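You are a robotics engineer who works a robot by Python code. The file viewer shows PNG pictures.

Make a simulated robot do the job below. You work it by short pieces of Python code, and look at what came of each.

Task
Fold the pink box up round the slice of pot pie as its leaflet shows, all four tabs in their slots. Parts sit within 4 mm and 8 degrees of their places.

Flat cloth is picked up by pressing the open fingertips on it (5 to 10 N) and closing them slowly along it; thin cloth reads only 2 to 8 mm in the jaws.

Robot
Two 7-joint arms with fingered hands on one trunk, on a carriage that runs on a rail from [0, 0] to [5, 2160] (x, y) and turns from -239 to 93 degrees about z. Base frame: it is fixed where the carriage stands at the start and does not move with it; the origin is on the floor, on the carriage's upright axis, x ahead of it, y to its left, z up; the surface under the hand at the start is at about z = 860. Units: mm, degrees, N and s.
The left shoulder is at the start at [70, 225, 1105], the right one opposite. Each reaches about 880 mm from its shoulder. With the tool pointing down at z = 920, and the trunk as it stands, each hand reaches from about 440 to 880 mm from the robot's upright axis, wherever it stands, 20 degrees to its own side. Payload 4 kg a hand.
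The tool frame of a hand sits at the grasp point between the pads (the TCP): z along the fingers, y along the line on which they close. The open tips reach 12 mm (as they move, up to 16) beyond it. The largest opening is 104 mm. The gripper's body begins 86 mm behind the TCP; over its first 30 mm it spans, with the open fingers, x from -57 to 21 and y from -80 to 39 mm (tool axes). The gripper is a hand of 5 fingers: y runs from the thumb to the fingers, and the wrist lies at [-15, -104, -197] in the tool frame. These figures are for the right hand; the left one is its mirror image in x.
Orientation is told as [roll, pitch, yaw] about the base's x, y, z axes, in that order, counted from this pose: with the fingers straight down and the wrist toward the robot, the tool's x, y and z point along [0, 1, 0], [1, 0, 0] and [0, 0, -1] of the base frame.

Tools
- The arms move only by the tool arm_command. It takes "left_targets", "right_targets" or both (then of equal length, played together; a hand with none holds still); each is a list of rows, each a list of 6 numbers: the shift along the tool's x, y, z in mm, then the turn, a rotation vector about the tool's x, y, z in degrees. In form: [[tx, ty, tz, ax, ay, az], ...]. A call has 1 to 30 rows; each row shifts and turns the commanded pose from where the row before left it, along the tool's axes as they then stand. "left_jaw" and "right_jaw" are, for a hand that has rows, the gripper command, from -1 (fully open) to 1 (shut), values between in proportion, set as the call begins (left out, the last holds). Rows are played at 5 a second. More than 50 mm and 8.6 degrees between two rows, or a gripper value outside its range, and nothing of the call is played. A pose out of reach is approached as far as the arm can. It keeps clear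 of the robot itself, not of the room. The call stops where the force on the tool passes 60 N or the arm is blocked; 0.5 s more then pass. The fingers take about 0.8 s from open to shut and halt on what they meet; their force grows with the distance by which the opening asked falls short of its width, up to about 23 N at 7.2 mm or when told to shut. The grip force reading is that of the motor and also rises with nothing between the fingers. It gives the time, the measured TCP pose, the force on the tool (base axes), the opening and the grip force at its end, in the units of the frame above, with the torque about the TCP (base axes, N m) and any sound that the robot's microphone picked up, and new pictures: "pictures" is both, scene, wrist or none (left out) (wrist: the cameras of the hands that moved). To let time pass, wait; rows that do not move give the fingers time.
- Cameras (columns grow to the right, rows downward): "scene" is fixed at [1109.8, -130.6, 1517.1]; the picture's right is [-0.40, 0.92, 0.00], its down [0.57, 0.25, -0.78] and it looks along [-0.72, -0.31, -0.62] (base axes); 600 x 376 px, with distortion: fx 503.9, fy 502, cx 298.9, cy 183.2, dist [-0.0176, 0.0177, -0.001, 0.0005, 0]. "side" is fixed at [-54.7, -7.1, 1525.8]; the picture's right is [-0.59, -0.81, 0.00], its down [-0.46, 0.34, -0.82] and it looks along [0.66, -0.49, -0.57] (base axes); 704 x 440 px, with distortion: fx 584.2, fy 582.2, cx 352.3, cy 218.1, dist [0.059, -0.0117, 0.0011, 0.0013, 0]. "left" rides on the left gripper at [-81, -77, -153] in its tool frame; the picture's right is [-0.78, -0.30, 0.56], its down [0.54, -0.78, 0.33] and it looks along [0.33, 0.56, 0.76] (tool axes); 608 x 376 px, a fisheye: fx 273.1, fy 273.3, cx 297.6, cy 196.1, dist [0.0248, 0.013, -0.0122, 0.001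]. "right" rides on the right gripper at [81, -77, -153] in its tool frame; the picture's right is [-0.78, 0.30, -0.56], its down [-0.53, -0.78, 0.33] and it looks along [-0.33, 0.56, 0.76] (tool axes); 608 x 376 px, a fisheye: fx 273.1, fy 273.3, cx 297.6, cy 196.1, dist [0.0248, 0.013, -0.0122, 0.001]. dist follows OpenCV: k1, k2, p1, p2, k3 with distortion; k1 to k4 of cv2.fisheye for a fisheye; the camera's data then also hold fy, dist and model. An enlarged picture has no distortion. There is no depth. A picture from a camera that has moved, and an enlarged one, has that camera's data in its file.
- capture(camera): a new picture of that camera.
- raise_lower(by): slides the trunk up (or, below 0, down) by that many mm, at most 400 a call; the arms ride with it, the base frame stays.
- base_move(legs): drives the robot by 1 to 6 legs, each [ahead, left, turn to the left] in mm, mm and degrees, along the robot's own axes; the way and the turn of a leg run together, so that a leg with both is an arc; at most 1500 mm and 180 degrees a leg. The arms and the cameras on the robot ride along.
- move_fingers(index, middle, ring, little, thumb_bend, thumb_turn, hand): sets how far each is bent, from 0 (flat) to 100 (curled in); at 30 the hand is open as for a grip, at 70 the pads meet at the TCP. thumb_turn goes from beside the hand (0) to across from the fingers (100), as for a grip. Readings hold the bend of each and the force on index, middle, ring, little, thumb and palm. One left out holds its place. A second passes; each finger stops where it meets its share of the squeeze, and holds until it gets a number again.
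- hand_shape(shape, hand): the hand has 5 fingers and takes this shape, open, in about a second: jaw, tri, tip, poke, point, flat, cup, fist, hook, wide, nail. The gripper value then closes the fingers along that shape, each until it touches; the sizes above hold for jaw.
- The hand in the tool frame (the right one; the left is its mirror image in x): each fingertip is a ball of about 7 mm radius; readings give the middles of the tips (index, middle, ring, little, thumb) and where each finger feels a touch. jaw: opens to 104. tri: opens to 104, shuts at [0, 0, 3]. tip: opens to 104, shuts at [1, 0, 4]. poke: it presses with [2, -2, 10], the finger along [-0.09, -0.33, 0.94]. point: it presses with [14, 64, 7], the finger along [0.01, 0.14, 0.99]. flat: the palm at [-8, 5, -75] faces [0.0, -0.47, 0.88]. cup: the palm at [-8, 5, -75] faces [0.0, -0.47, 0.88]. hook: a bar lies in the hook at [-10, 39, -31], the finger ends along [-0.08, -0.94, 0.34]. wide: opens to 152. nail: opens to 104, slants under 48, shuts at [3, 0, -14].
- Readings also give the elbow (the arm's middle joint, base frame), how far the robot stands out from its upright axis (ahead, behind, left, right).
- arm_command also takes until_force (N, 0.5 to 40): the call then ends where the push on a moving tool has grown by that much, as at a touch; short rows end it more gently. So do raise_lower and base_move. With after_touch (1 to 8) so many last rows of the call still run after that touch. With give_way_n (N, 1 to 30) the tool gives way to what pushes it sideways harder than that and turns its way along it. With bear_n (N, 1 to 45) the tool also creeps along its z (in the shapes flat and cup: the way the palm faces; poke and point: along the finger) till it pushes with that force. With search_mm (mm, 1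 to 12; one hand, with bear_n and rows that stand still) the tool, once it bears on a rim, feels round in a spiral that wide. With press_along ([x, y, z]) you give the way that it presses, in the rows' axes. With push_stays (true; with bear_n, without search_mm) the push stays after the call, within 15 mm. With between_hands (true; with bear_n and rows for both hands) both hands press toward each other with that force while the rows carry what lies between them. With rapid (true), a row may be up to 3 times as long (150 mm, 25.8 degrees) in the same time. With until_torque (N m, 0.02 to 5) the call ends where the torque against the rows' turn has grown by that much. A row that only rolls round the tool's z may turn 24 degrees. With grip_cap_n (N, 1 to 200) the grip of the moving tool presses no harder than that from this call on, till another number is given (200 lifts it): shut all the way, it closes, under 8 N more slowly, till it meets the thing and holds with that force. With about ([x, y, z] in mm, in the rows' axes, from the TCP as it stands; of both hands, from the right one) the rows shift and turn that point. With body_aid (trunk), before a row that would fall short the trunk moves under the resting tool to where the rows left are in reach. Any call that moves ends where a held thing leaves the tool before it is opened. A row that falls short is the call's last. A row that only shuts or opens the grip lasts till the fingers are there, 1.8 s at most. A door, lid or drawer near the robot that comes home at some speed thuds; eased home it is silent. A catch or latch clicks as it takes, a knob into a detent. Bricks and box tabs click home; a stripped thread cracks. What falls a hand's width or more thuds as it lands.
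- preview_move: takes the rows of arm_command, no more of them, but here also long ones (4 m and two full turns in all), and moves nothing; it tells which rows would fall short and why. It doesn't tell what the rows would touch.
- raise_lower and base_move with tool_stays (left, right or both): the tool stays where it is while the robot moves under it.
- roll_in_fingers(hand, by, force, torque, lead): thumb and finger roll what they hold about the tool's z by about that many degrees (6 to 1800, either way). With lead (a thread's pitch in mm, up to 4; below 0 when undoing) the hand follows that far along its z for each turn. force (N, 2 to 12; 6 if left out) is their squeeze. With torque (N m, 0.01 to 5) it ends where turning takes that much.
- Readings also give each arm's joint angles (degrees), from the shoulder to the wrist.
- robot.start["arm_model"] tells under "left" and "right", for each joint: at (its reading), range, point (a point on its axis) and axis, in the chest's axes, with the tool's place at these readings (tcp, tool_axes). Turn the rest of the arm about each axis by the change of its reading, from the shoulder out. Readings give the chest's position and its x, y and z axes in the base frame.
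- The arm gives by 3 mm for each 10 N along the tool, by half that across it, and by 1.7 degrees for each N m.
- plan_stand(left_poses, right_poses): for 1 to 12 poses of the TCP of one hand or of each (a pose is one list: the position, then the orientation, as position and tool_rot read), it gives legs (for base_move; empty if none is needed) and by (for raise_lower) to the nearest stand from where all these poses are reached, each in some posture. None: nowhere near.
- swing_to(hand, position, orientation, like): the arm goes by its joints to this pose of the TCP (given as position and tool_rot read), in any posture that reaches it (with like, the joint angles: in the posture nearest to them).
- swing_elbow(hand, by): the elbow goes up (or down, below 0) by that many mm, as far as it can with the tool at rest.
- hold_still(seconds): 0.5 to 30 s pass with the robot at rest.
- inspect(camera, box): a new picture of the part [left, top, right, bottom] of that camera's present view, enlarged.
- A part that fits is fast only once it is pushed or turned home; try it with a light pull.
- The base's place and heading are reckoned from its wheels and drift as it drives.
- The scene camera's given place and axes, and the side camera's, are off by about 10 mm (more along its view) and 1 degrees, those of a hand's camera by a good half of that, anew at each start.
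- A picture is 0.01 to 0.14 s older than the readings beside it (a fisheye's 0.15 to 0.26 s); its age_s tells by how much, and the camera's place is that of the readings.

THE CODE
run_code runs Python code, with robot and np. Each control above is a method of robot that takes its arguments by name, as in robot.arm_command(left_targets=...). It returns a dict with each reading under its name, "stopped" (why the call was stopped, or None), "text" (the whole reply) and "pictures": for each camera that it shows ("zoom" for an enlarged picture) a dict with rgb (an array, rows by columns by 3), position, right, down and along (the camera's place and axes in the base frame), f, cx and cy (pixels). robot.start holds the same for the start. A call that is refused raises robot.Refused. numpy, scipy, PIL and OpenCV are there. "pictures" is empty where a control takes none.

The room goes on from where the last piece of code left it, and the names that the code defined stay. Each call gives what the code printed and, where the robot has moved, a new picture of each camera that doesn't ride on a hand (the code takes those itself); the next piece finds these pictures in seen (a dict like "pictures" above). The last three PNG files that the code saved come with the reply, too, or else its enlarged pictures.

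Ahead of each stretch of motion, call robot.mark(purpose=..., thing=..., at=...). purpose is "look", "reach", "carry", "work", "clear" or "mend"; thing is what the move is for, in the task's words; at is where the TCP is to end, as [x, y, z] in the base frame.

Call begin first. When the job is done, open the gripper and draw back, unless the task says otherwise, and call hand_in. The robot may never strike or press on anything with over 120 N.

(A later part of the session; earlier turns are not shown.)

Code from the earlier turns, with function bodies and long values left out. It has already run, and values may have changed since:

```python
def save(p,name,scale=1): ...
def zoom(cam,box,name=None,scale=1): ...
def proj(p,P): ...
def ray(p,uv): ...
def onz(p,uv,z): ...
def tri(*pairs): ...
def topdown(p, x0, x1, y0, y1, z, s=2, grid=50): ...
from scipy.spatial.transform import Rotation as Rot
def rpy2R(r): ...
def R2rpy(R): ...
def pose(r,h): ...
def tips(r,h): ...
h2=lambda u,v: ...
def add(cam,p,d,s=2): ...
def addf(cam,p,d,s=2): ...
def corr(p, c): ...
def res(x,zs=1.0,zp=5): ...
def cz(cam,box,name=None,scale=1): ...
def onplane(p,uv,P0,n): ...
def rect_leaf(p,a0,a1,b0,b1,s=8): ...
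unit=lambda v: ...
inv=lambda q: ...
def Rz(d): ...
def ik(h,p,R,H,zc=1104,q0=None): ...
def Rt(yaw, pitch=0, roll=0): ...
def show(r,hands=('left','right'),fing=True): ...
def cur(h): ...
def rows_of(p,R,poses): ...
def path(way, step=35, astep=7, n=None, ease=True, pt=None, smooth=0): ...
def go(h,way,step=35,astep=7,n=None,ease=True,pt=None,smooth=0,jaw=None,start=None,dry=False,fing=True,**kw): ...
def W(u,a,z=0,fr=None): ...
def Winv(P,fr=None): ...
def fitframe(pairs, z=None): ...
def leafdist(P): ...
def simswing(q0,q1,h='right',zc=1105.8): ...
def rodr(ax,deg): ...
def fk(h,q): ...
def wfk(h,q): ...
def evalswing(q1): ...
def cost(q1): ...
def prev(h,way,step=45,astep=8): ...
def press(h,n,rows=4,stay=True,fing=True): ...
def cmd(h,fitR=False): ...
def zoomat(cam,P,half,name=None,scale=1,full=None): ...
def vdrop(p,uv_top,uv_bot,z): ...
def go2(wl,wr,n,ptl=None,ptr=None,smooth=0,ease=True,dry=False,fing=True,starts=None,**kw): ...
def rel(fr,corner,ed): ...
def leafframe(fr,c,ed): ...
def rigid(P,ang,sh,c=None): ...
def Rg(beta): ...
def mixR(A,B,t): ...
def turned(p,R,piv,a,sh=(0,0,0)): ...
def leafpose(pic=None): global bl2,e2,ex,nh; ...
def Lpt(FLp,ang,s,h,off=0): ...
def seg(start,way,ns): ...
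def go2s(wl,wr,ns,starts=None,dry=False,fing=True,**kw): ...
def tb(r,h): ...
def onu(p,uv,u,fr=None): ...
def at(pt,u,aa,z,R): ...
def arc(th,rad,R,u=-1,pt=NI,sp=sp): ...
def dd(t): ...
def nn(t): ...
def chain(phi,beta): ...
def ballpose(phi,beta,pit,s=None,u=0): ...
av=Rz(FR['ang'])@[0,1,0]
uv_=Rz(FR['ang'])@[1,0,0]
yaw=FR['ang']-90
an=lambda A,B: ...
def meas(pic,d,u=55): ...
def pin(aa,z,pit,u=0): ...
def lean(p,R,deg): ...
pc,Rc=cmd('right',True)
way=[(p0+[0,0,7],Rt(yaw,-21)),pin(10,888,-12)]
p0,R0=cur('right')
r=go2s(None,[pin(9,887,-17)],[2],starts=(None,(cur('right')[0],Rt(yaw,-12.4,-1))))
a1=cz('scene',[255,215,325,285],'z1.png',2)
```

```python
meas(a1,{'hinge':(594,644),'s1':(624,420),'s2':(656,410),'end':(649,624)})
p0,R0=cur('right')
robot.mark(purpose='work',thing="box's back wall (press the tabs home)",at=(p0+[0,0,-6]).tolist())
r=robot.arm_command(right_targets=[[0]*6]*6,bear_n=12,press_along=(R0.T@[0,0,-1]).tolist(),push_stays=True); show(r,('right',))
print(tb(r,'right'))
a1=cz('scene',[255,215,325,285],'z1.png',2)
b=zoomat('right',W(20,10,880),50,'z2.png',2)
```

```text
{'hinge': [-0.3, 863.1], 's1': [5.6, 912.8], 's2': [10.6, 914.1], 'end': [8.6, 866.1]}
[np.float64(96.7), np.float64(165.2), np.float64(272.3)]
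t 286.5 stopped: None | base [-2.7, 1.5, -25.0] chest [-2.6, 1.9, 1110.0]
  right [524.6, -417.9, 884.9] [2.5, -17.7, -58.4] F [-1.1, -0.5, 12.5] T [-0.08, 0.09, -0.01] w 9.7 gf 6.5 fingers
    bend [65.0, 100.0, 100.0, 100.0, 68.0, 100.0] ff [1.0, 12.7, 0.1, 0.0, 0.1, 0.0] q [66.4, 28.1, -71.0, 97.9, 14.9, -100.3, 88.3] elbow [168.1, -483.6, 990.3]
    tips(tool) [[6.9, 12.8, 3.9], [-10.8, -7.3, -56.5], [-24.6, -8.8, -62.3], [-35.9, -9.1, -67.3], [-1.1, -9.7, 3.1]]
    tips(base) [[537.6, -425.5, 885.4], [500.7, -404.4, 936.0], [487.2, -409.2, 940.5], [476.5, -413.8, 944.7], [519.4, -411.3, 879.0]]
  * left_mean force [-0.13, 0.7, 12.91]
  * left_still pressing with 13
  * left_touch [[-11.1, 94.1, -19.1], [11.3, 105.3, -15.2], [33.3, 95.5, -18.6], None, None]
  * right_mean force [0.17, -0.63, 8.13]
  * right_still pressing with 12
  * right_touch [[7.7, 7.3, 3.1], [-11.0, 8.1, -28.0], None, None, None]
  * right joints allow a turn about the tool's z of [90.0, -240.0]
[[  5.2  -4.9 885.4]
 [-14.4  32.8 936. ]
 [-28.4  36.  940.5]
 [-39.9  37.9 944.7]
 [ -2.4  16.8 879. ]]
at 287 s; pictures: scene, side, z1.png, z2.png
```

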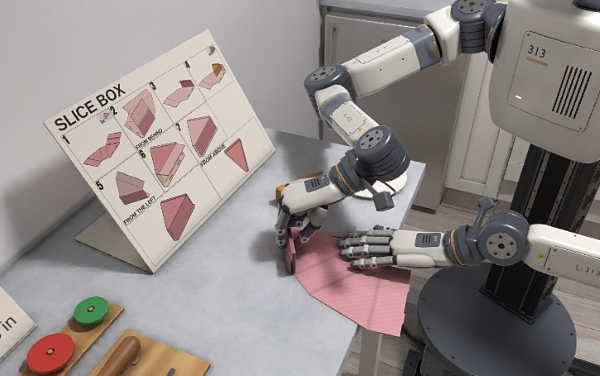

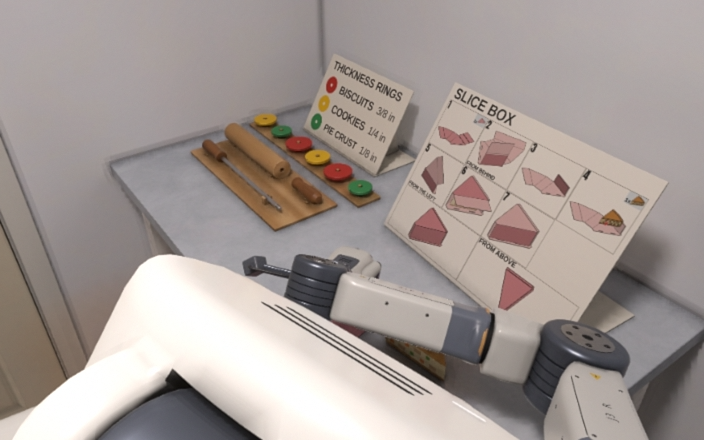

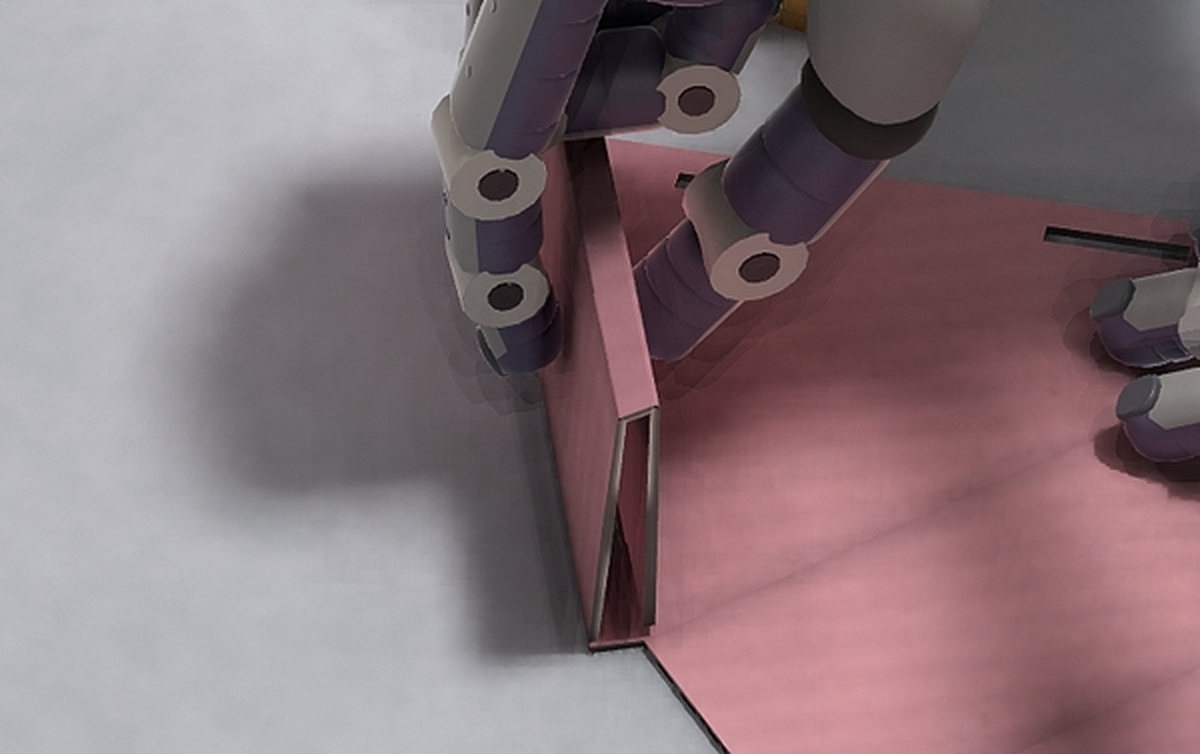

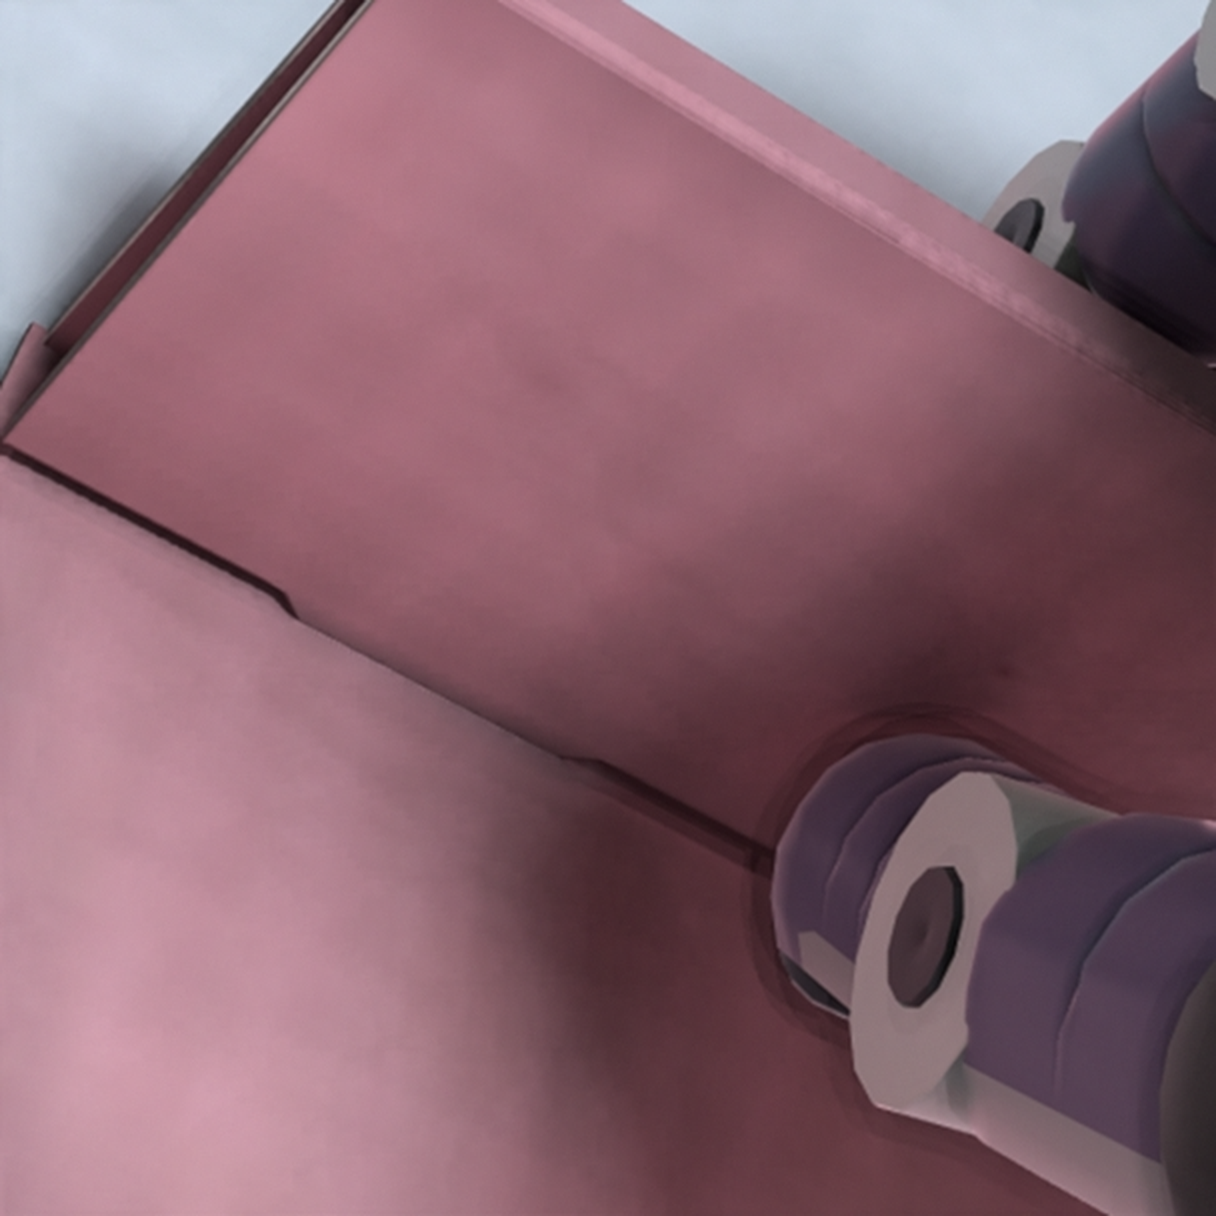

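```python
r=robot.move_fingers(hand='right',thumb_bend=72); show(r,('right',))
print(tb(r,'right'))
a1=cz('scene',[255,215,325,285],'z1.png',2)
b=zoomat('right',W(20,10,880),50,'z2.png',2)
```

```text
t 287.9 stopped: None | base [-2.7, 1.5, -25.0] chest [-2.9, 2.3, 1110.0]
  right [523.0, -416.0, 885.5] [2.3, -17.3, -58.3] F [-1.8, 0.2, 11.3] T [0.01, 0.11, 0.0] w 6.8 gf 9.4 fingers
    bend [64.0, 100.0, 100.0, 100.0, 71.0, 100.0] ff [1.4, 12.9, 0.1, 0.0, 3.6, 0.1] q [66.4, 28.1, -70.9, 98.0, 15.2, -100.4, 88.1] elbow [170.1, -481.9, 991.6]
    tips(tool) [[6.3, 13.9, 4.9], [-9.2, -6.0, -57.1], [-24.6, -8.8, -62.3], [-35.9, -9.1, -67.3], [-0.3, -6.3, 4.1]]
    tips(base) [[536.2, -425.1, 885.2], [501.4, -402.8, 937.8], [486.0, -407.6, 941.4], [475.3, -412.2, 945.6], [520.4, -412.0, 879.7]]
  * left_mean force [0.71, -0.13, 12.56]
  * left_still pressing with 13
  * left_touch [[-12.0, 95.5, -19.0], [10.4, 105.8, -15.0], [32.5, 96.0, -18.6], None, None]
  * right_mean force [-2.62, 0.57, 12.25]
  * right_touch [[6.3, 9.3, 3.9], [-10.0, 7.9, -27.8], None, None, [-0.5, -0.3, 4.0]]
[[  4.3  -3.8 885.2]
 [-13.   33.8 937.8]
 [-28.6  38.1 941.4]
 [-40.   39.9 945.6]
 [ -2.   15.8 879.7]]
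at 288 s; pictures: scene, side, z1.png, z2.png
```

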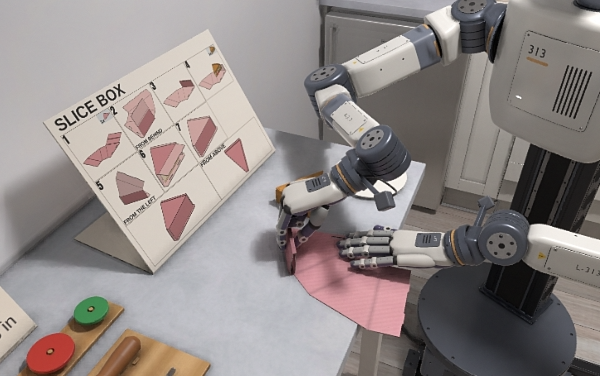

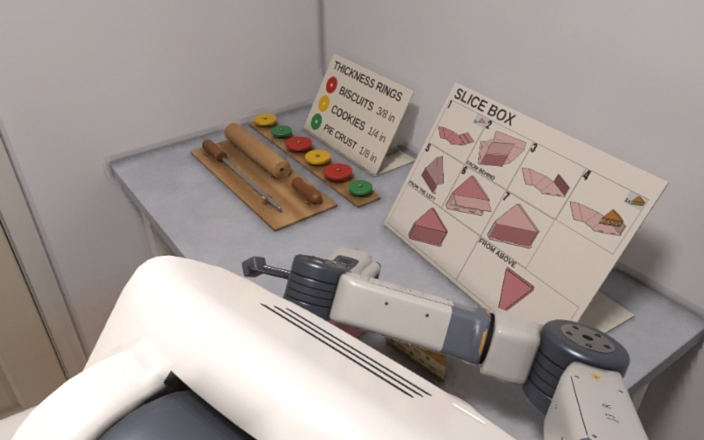

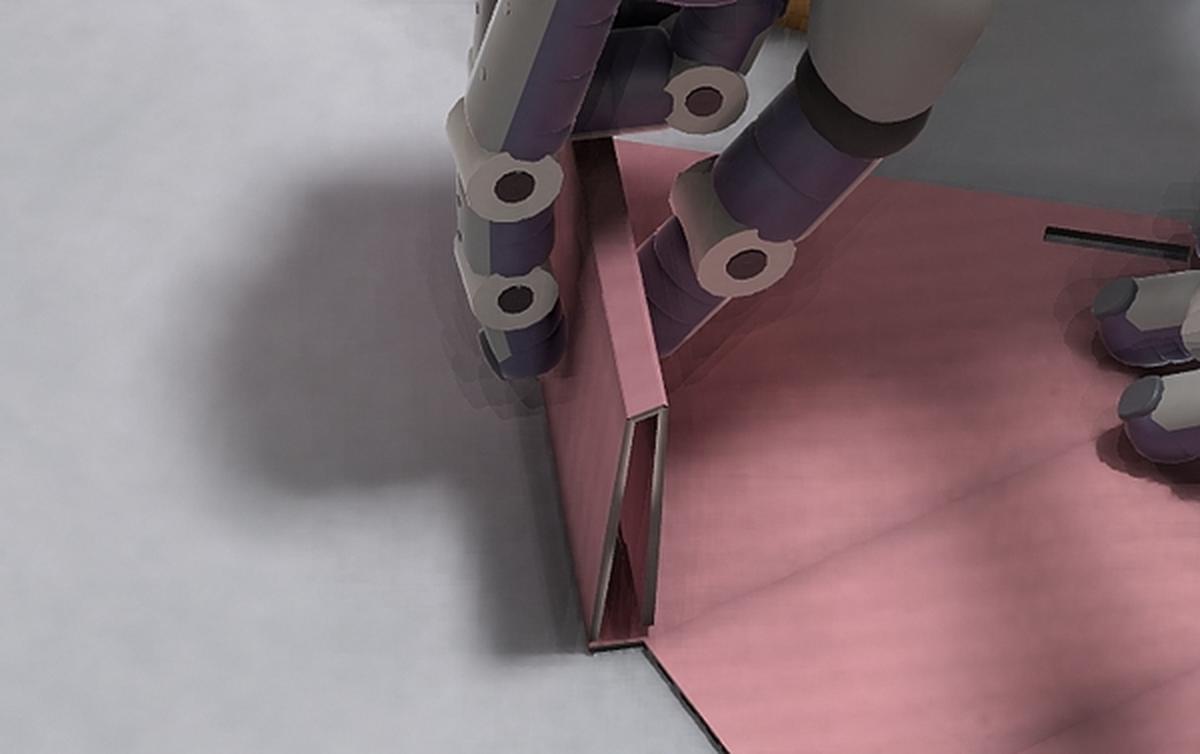

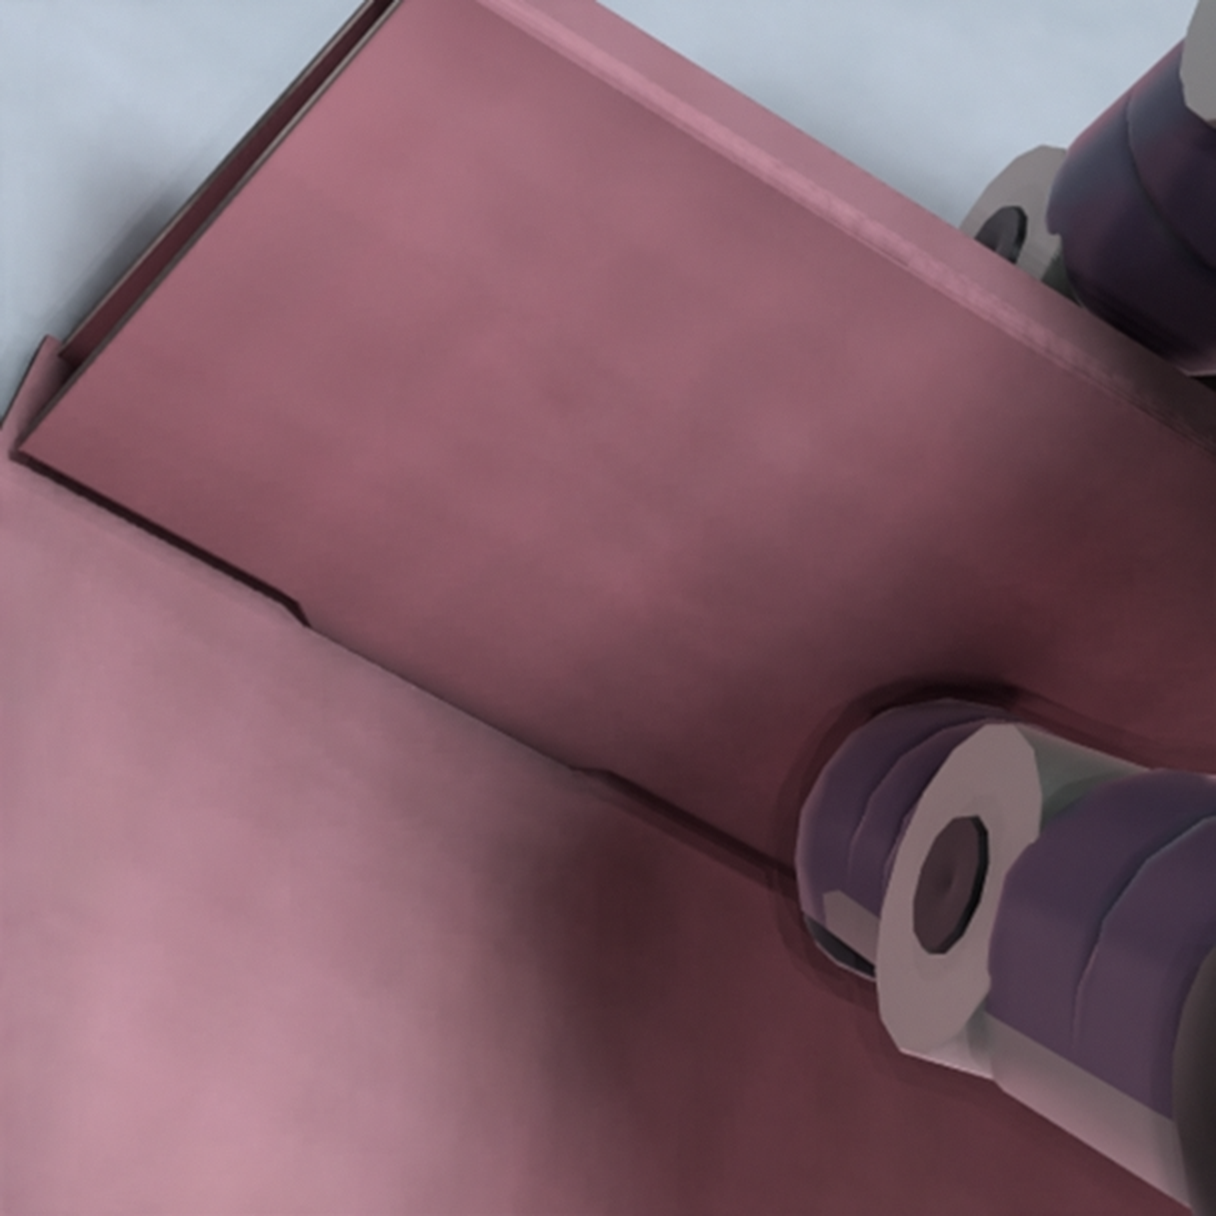

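```python
pc,Rc=cmd('right',True)
top=W(-10,10,915); Q=Rot.from_rotvec(uv_*3,degrees=True).as_matrix()
p1=top+Q@(pc-top)-av*3.5+[0,0,1.5]; R1=Q@Rc
r=go2s(None,[(p1,R1)],[5],starts=(None,(pc,Rc)))
print(tb(r,'right'))
a1=cz('scene',[255,215,325,285],'z1.png',2)
b=zoomat('right',W(20,10,880),50,'z2.png',2)
```

```text
cmd right [ 524.  -415.9  878.2] [  3.5 -16.1 -60.9] fit [  3.5 -16.1 -60.9] minus measured [ 1.   0.1 -7.3]
t 289.4 stopped: None | base [-2.7, 1.5, -25.0] chest [-2.1, 1.7, 1109.9]
  right [525.6, -417.2, 882.9] [2.1, -14.4, -58.1] F [-0.7, 1.1, 7.6] T [-0.04, 0.1, -0.04] w 3.5 gf 6.0 fingers
    bend [66.0, 100.0, 100.0, 100.0, 73.0, 100.0] ff [1.0, 8.9, 0.1, 0.0, 1.7, 0.0] q [66.6, 28.0, -69.5, 96.6, 17.9, -100.0, 86.7] elbow [167.9, -486.3, 994.7]
    tips(tool) [[4.9, 11.9, 4.0], [-8.7, -7.0, -58.2], [-24.6, -8.8, -62.3], [-35.9, -9.1, -67.3], [-0.4, -5.5, 2.1]]
    tips(base) [[536.5, -425.1, 882.2], [505.2, -405.0, 937.2], [490.2, -411.2, 940.1], [479.7, -416.1, 944.5], [522.8, -413.3, 879.5]]
  * left_still pressing with 13
  * left_touch [[-12.1, 93.4, -18.9], [10.3, 104.8, -14.6], [31.9, 95.0, -17.9], None, None]
  * right_touch [[4.5, 6.7, 2.9], [-9.8, 5.7, -29.9], None, None, [0.1, 1.4, 1.6]]
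  * right joints allow a turn about the tool's z of [90.0, -230.0]
[[  4.4  -4.  882.2]
 [-10.9  29.9 937.2]
 [-26.9  32.7 940.1]
 [-38.4  34.3 944.5]
 [ -0.7  13.4 879.5]]
at 290 s; pictures: scene, side, z1.png, z2.png
```

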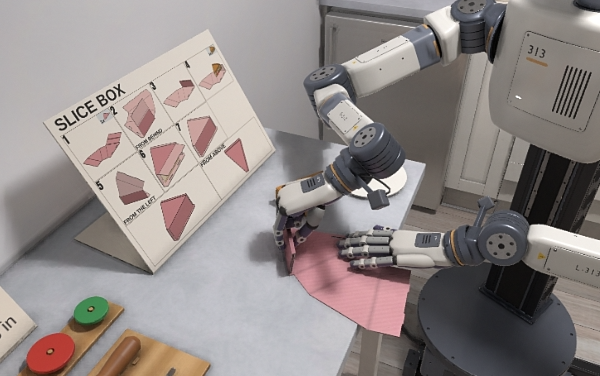

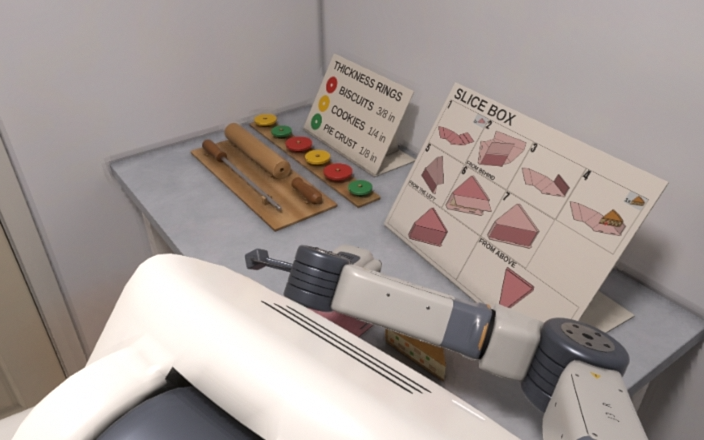

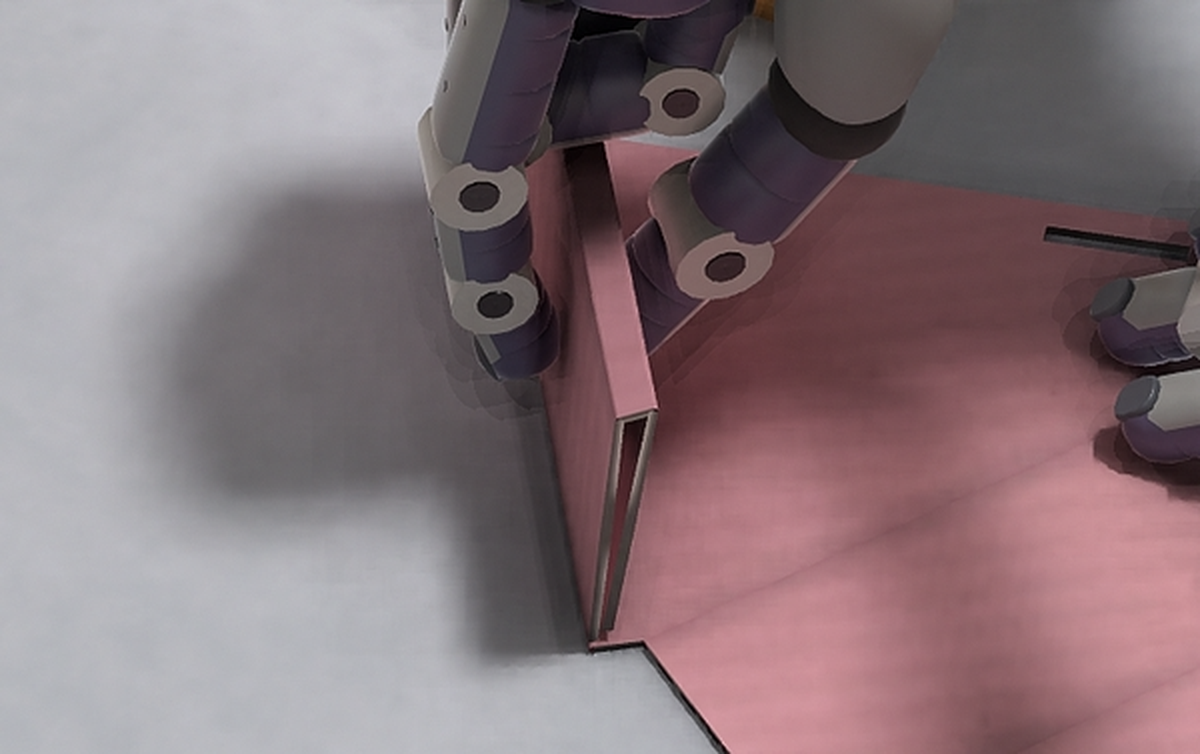

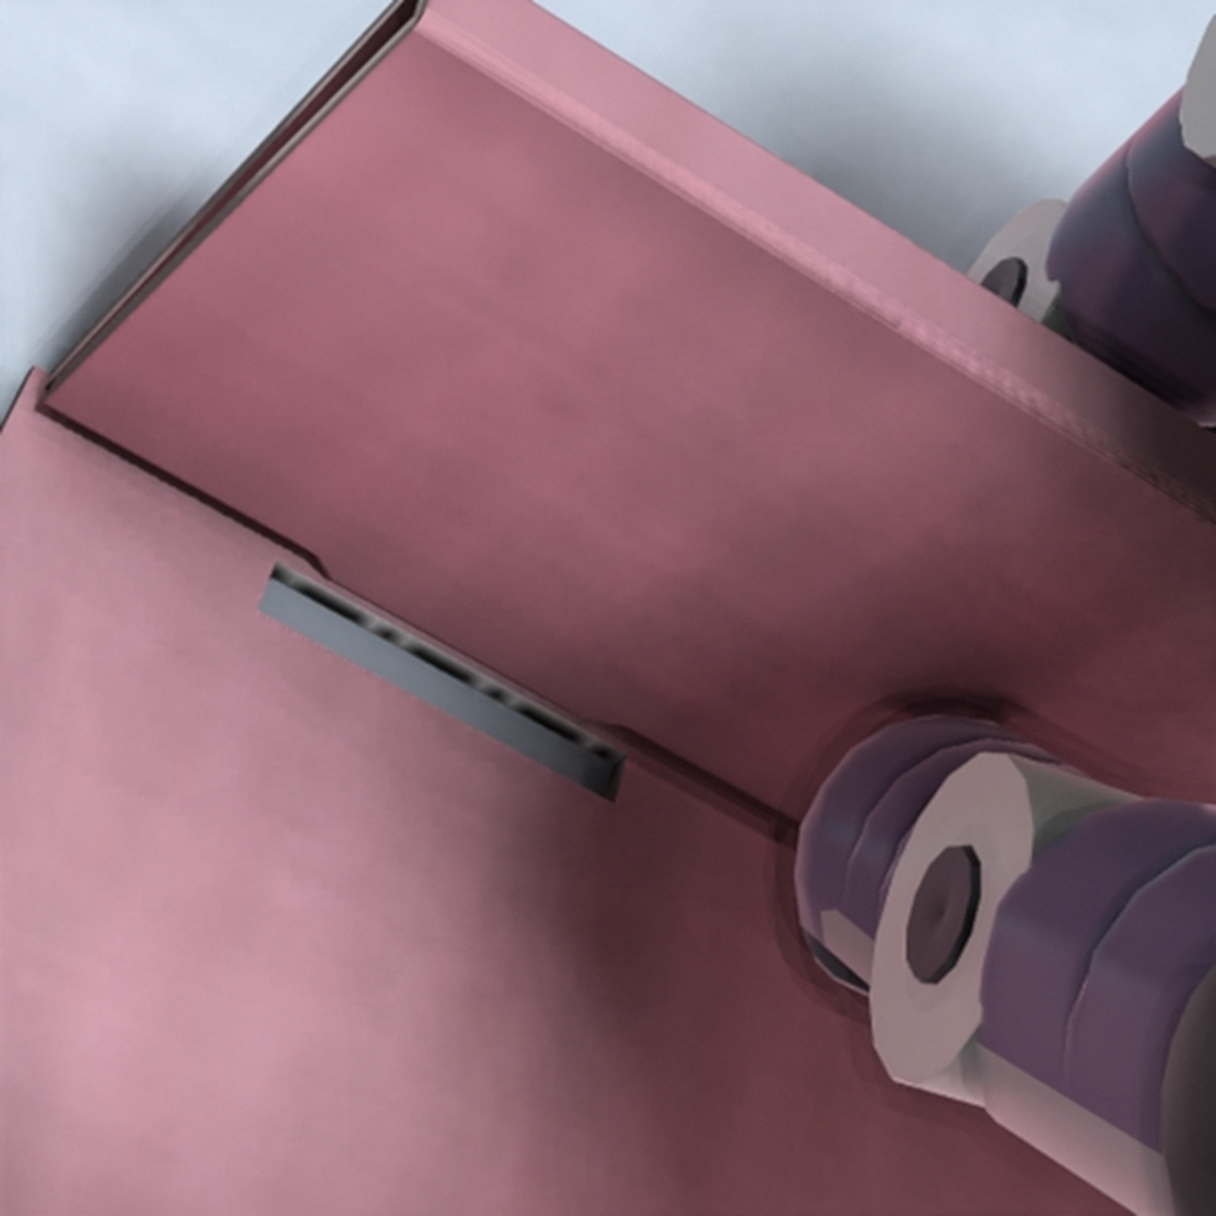

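```python
pc,Rc=cmd('right',True); p0,R0=cur('right')
p1=p0+[0,0,4]-av*2.5; R1=Rt(yaw,-14.5)
robot.mark(purpose='mend',thing="box's back wall (hang the tabs over their slots)",at=p1.tolist())
r=go2s(None,[(p1,R1)],[3],starts=(None,(pc,R0)),fing=False)
r=robot.move_fingers(hand='right',thumb_bend=70); show(r,('right',))
print(tb(r,'right'))
a1=cz('scene',[255,215,325,285],'z1.png',2)
b=zoomat('right',W(20,10,880),50,'z2.png',2)
```

```text
cmd right [ 525.6 -418.8  880.3] [  4.  -13.6 -62.4] fit [  4.  -13.6 -62.4] minus measured [-0.  -1.6 -2.6]
t 291.5 stopped: None | base [-2.7, 1.5, -25.0] chest [-1.5, 0.9, 1109.5]
  right [527.1, -419.7, 885.1] [-0.2, -14.3, -57.4] F [-0.1, 0.0, -1.7] T [0.03, 0.03, -0.02] w 3.3 gf 1.8 fingers
  * left_still pressing with 13
  * left_touch [[-10.8, 95.2, -20.0], [11.0, 105.1, -16.1], None, None, None]
  * right_touch [[5.5, 7.0, 3.5], None, None, None, [0.8, 2.2, 2.2]]
  * right joints allow a turn about the tool's z of [100.0, -230.0]
t 292.8 stopped: None | base [-2.7, 1.5, -25.0] chest [-1.6, 0.8, 1109.5]
  right [527.4, -418.1, 887.4] [-0.2, -14.3, -57.4] F [0.2, -0.6, 0.6] T [0.01, 0.0, -0.07] w 7.8 gf 0.8 fingers
    bend [64.0, 100.0, 100.0, 100.0, 68.0, 100.0] ff [0.9, 0.0, 0.0, 0.1, 0.5, 0.0] q [67.6, 27.1, -69.7, 95.3, 18.6, -101.2, 84.7] elbow [175.4, -479.6, 999.7]
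    tips(tool) [[7.3, 14.4, 4.3], [-8.7, -7.0, -58.2], [-24.6, -8.8, -62.3], [-35.9, -9.1, -67.3], [-0.3, -6.7, 1.6]]
    tips(base) [[541.6, -426.8, 886.8], [508.8, -404.8, 942.1], [494.0, -411.1, 945.7], [483.6, -415.9, 950.5], [523.9, -413.1, 884.2]]
  * left_mean force [-0.2, 1.86, 13.09]
  * left_still pressing with 13
  * left_touch [[-11.6, 93.9, -20.2], [11.3, 105.2, -15.0], [32.0, 96.1, -19.0], None, None]
  * right_mean force [-0.13, -0.51, -0.36]
  * right_touch [[7.0, 8.8, 1.7], None, None, None, [-0.2, 0.2, 3.7]]
[[  7.9  -8.2 886.8]
 [ -7.8  28.  942.1]
 [-23.7  30.8 945.7]
 [-35.   32.4 950.5]
 [  0.3  12.9 884.2]]
at 293 s; pictures: scene, side, z1.png, z2.png
```

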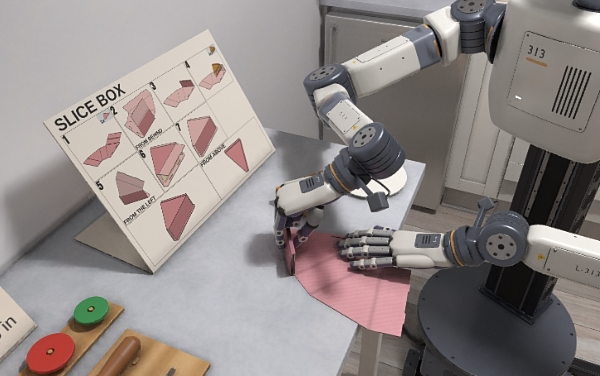

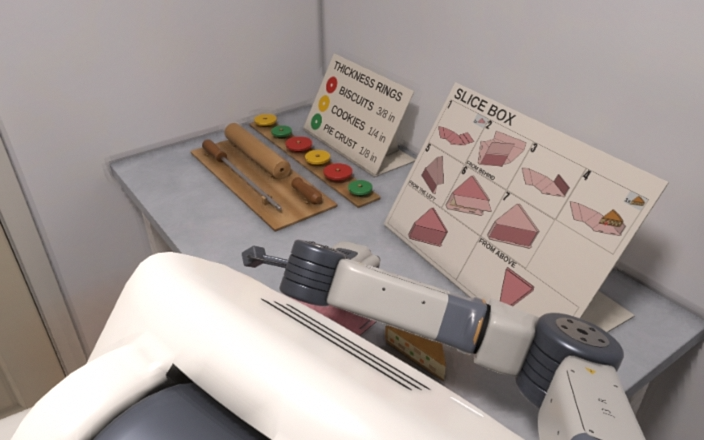

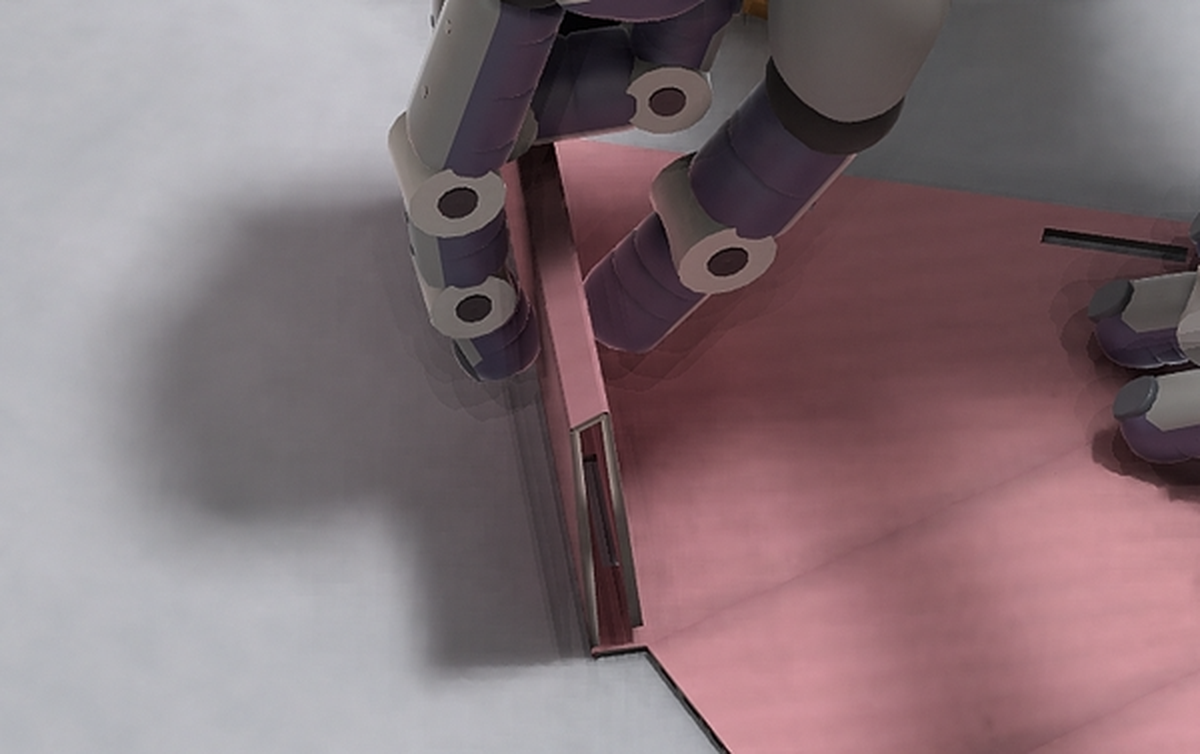

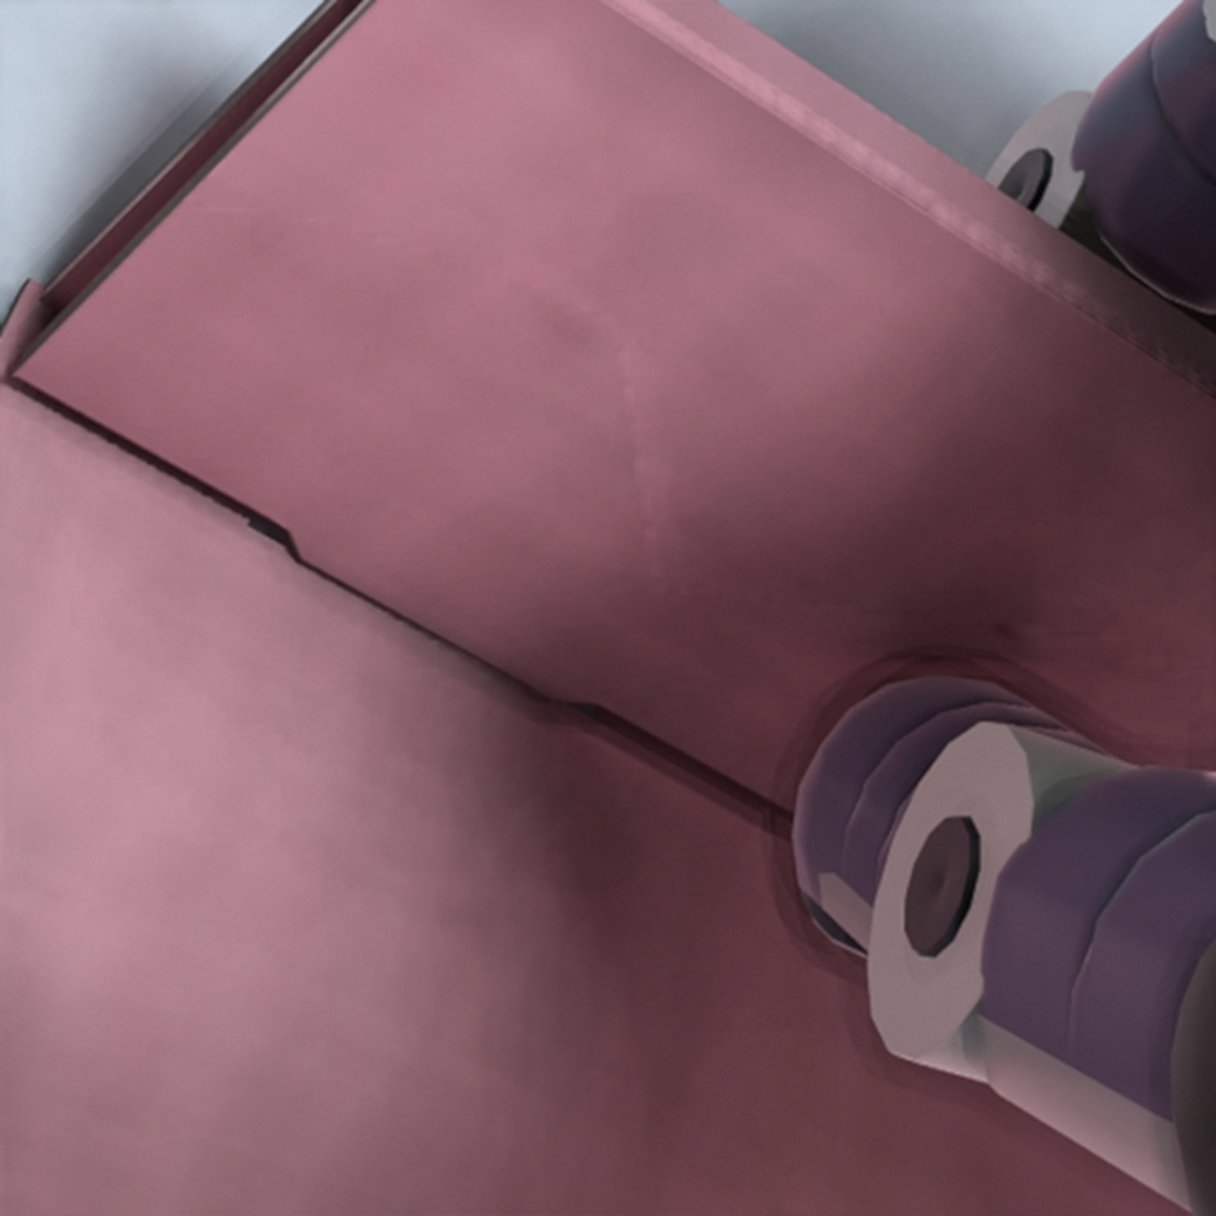

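```python
print('base corner',Winv(onz(a1,h2(593,652),863)),Winv(onz(a1,h2(647,647),863)))
meas(a1,{'hinge':(597,650),'s1':(575,433),'s2':(604,416),'end':(637,626)})
pc,Rc=cmd('right')
p1,R1=lean(pc,Rc,6); p1=p1+av*4.2+[0,0,-0.5]
robot.mark(purpose='work',thing="box's back wall (tabs into their slots)",at=p1.tolist())
r=go2s(None,[(p1,R1)],[5],starts=(None,(pc,Rc)))
print(tb(r,'right'))
a1=cz('scene',[255,215,325,285],'z1.png',2)
b=zoomat('right',W(20,10,880),50,'z2.png',2)
```

```text
base corner [ 56.54  -0.64 863.  ] [ 56.93   7.95 863.  ]
{'hinge': [0.2, 861.6], 's1': [-2.0, 911.3], 's2': [2.6, 914.2], 'end': [6.7, 866.0]}
[np.float64(87.5), np.float64(147.3), np.float64(265.1)]
  cmd right [ 524.6 -417.5  885.2] [  0.  -14.5 -57.3] fit [ -0.   -9.1 -60.6] minus measured [-2.8  0.6 -2.2]
t 294.9 stopped: None | base [-2.7, 1.5, -25.0] chest [-1.6, 0.7, 1109.6]
  right [522.6, -412.4, 885.3] [-0.2, -20.1, -57.5] F [1.2, -3.1, 0.8] T [0.0, -0.01, -0.06] w 11.1 gf 1.8 fingers
    bend [63.0, 100.0, 100.0, 100.0, 69.0, 100.0] ff [3.1, 0.0, 0.1, 0.0, 0.0, 0.1] q [66.8, 27.0, -72.8, 98.1, 12.3, -102.6, 87.5] elbow [171.6, -478.3, 991.8]
    tips(tool) [[7.6, 14.9, 4.9], [-8.7, -7.0, -58.2], [-24.6, -8.8, -62.3], [-35.9, -9.1, -67.3], [-2.2, -10.5, 3.3]]
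    tips(base) [[537.4, -421.6, 885.8], [501.1, -394.5, 937.6], [486.1, -400.4, 940.9], [475.5, -404.8, 945.5], [516.0, -406.2, 878.6]]
  * left_still pressing with 13
  * left_touch [[-12.3, 94.0, -20.6], [9.8, 104.9, -15.9], None, None, None]
  * right_touch [[6.6, 8.8, 3.7], None, None, None, None]
  * right joints allow a turn about the tool's z of [20.0, -250.0]
[[  7.2  -1.5 885.8]
 [ -8.7  40.9 937.6]
 [-24.6  44.  940.9]
 [-35.9  46.1 945.5]
 [ -2.5  23.  878.6]]
at 295 s; pictures: scene, side, z1.png, z2.png
```

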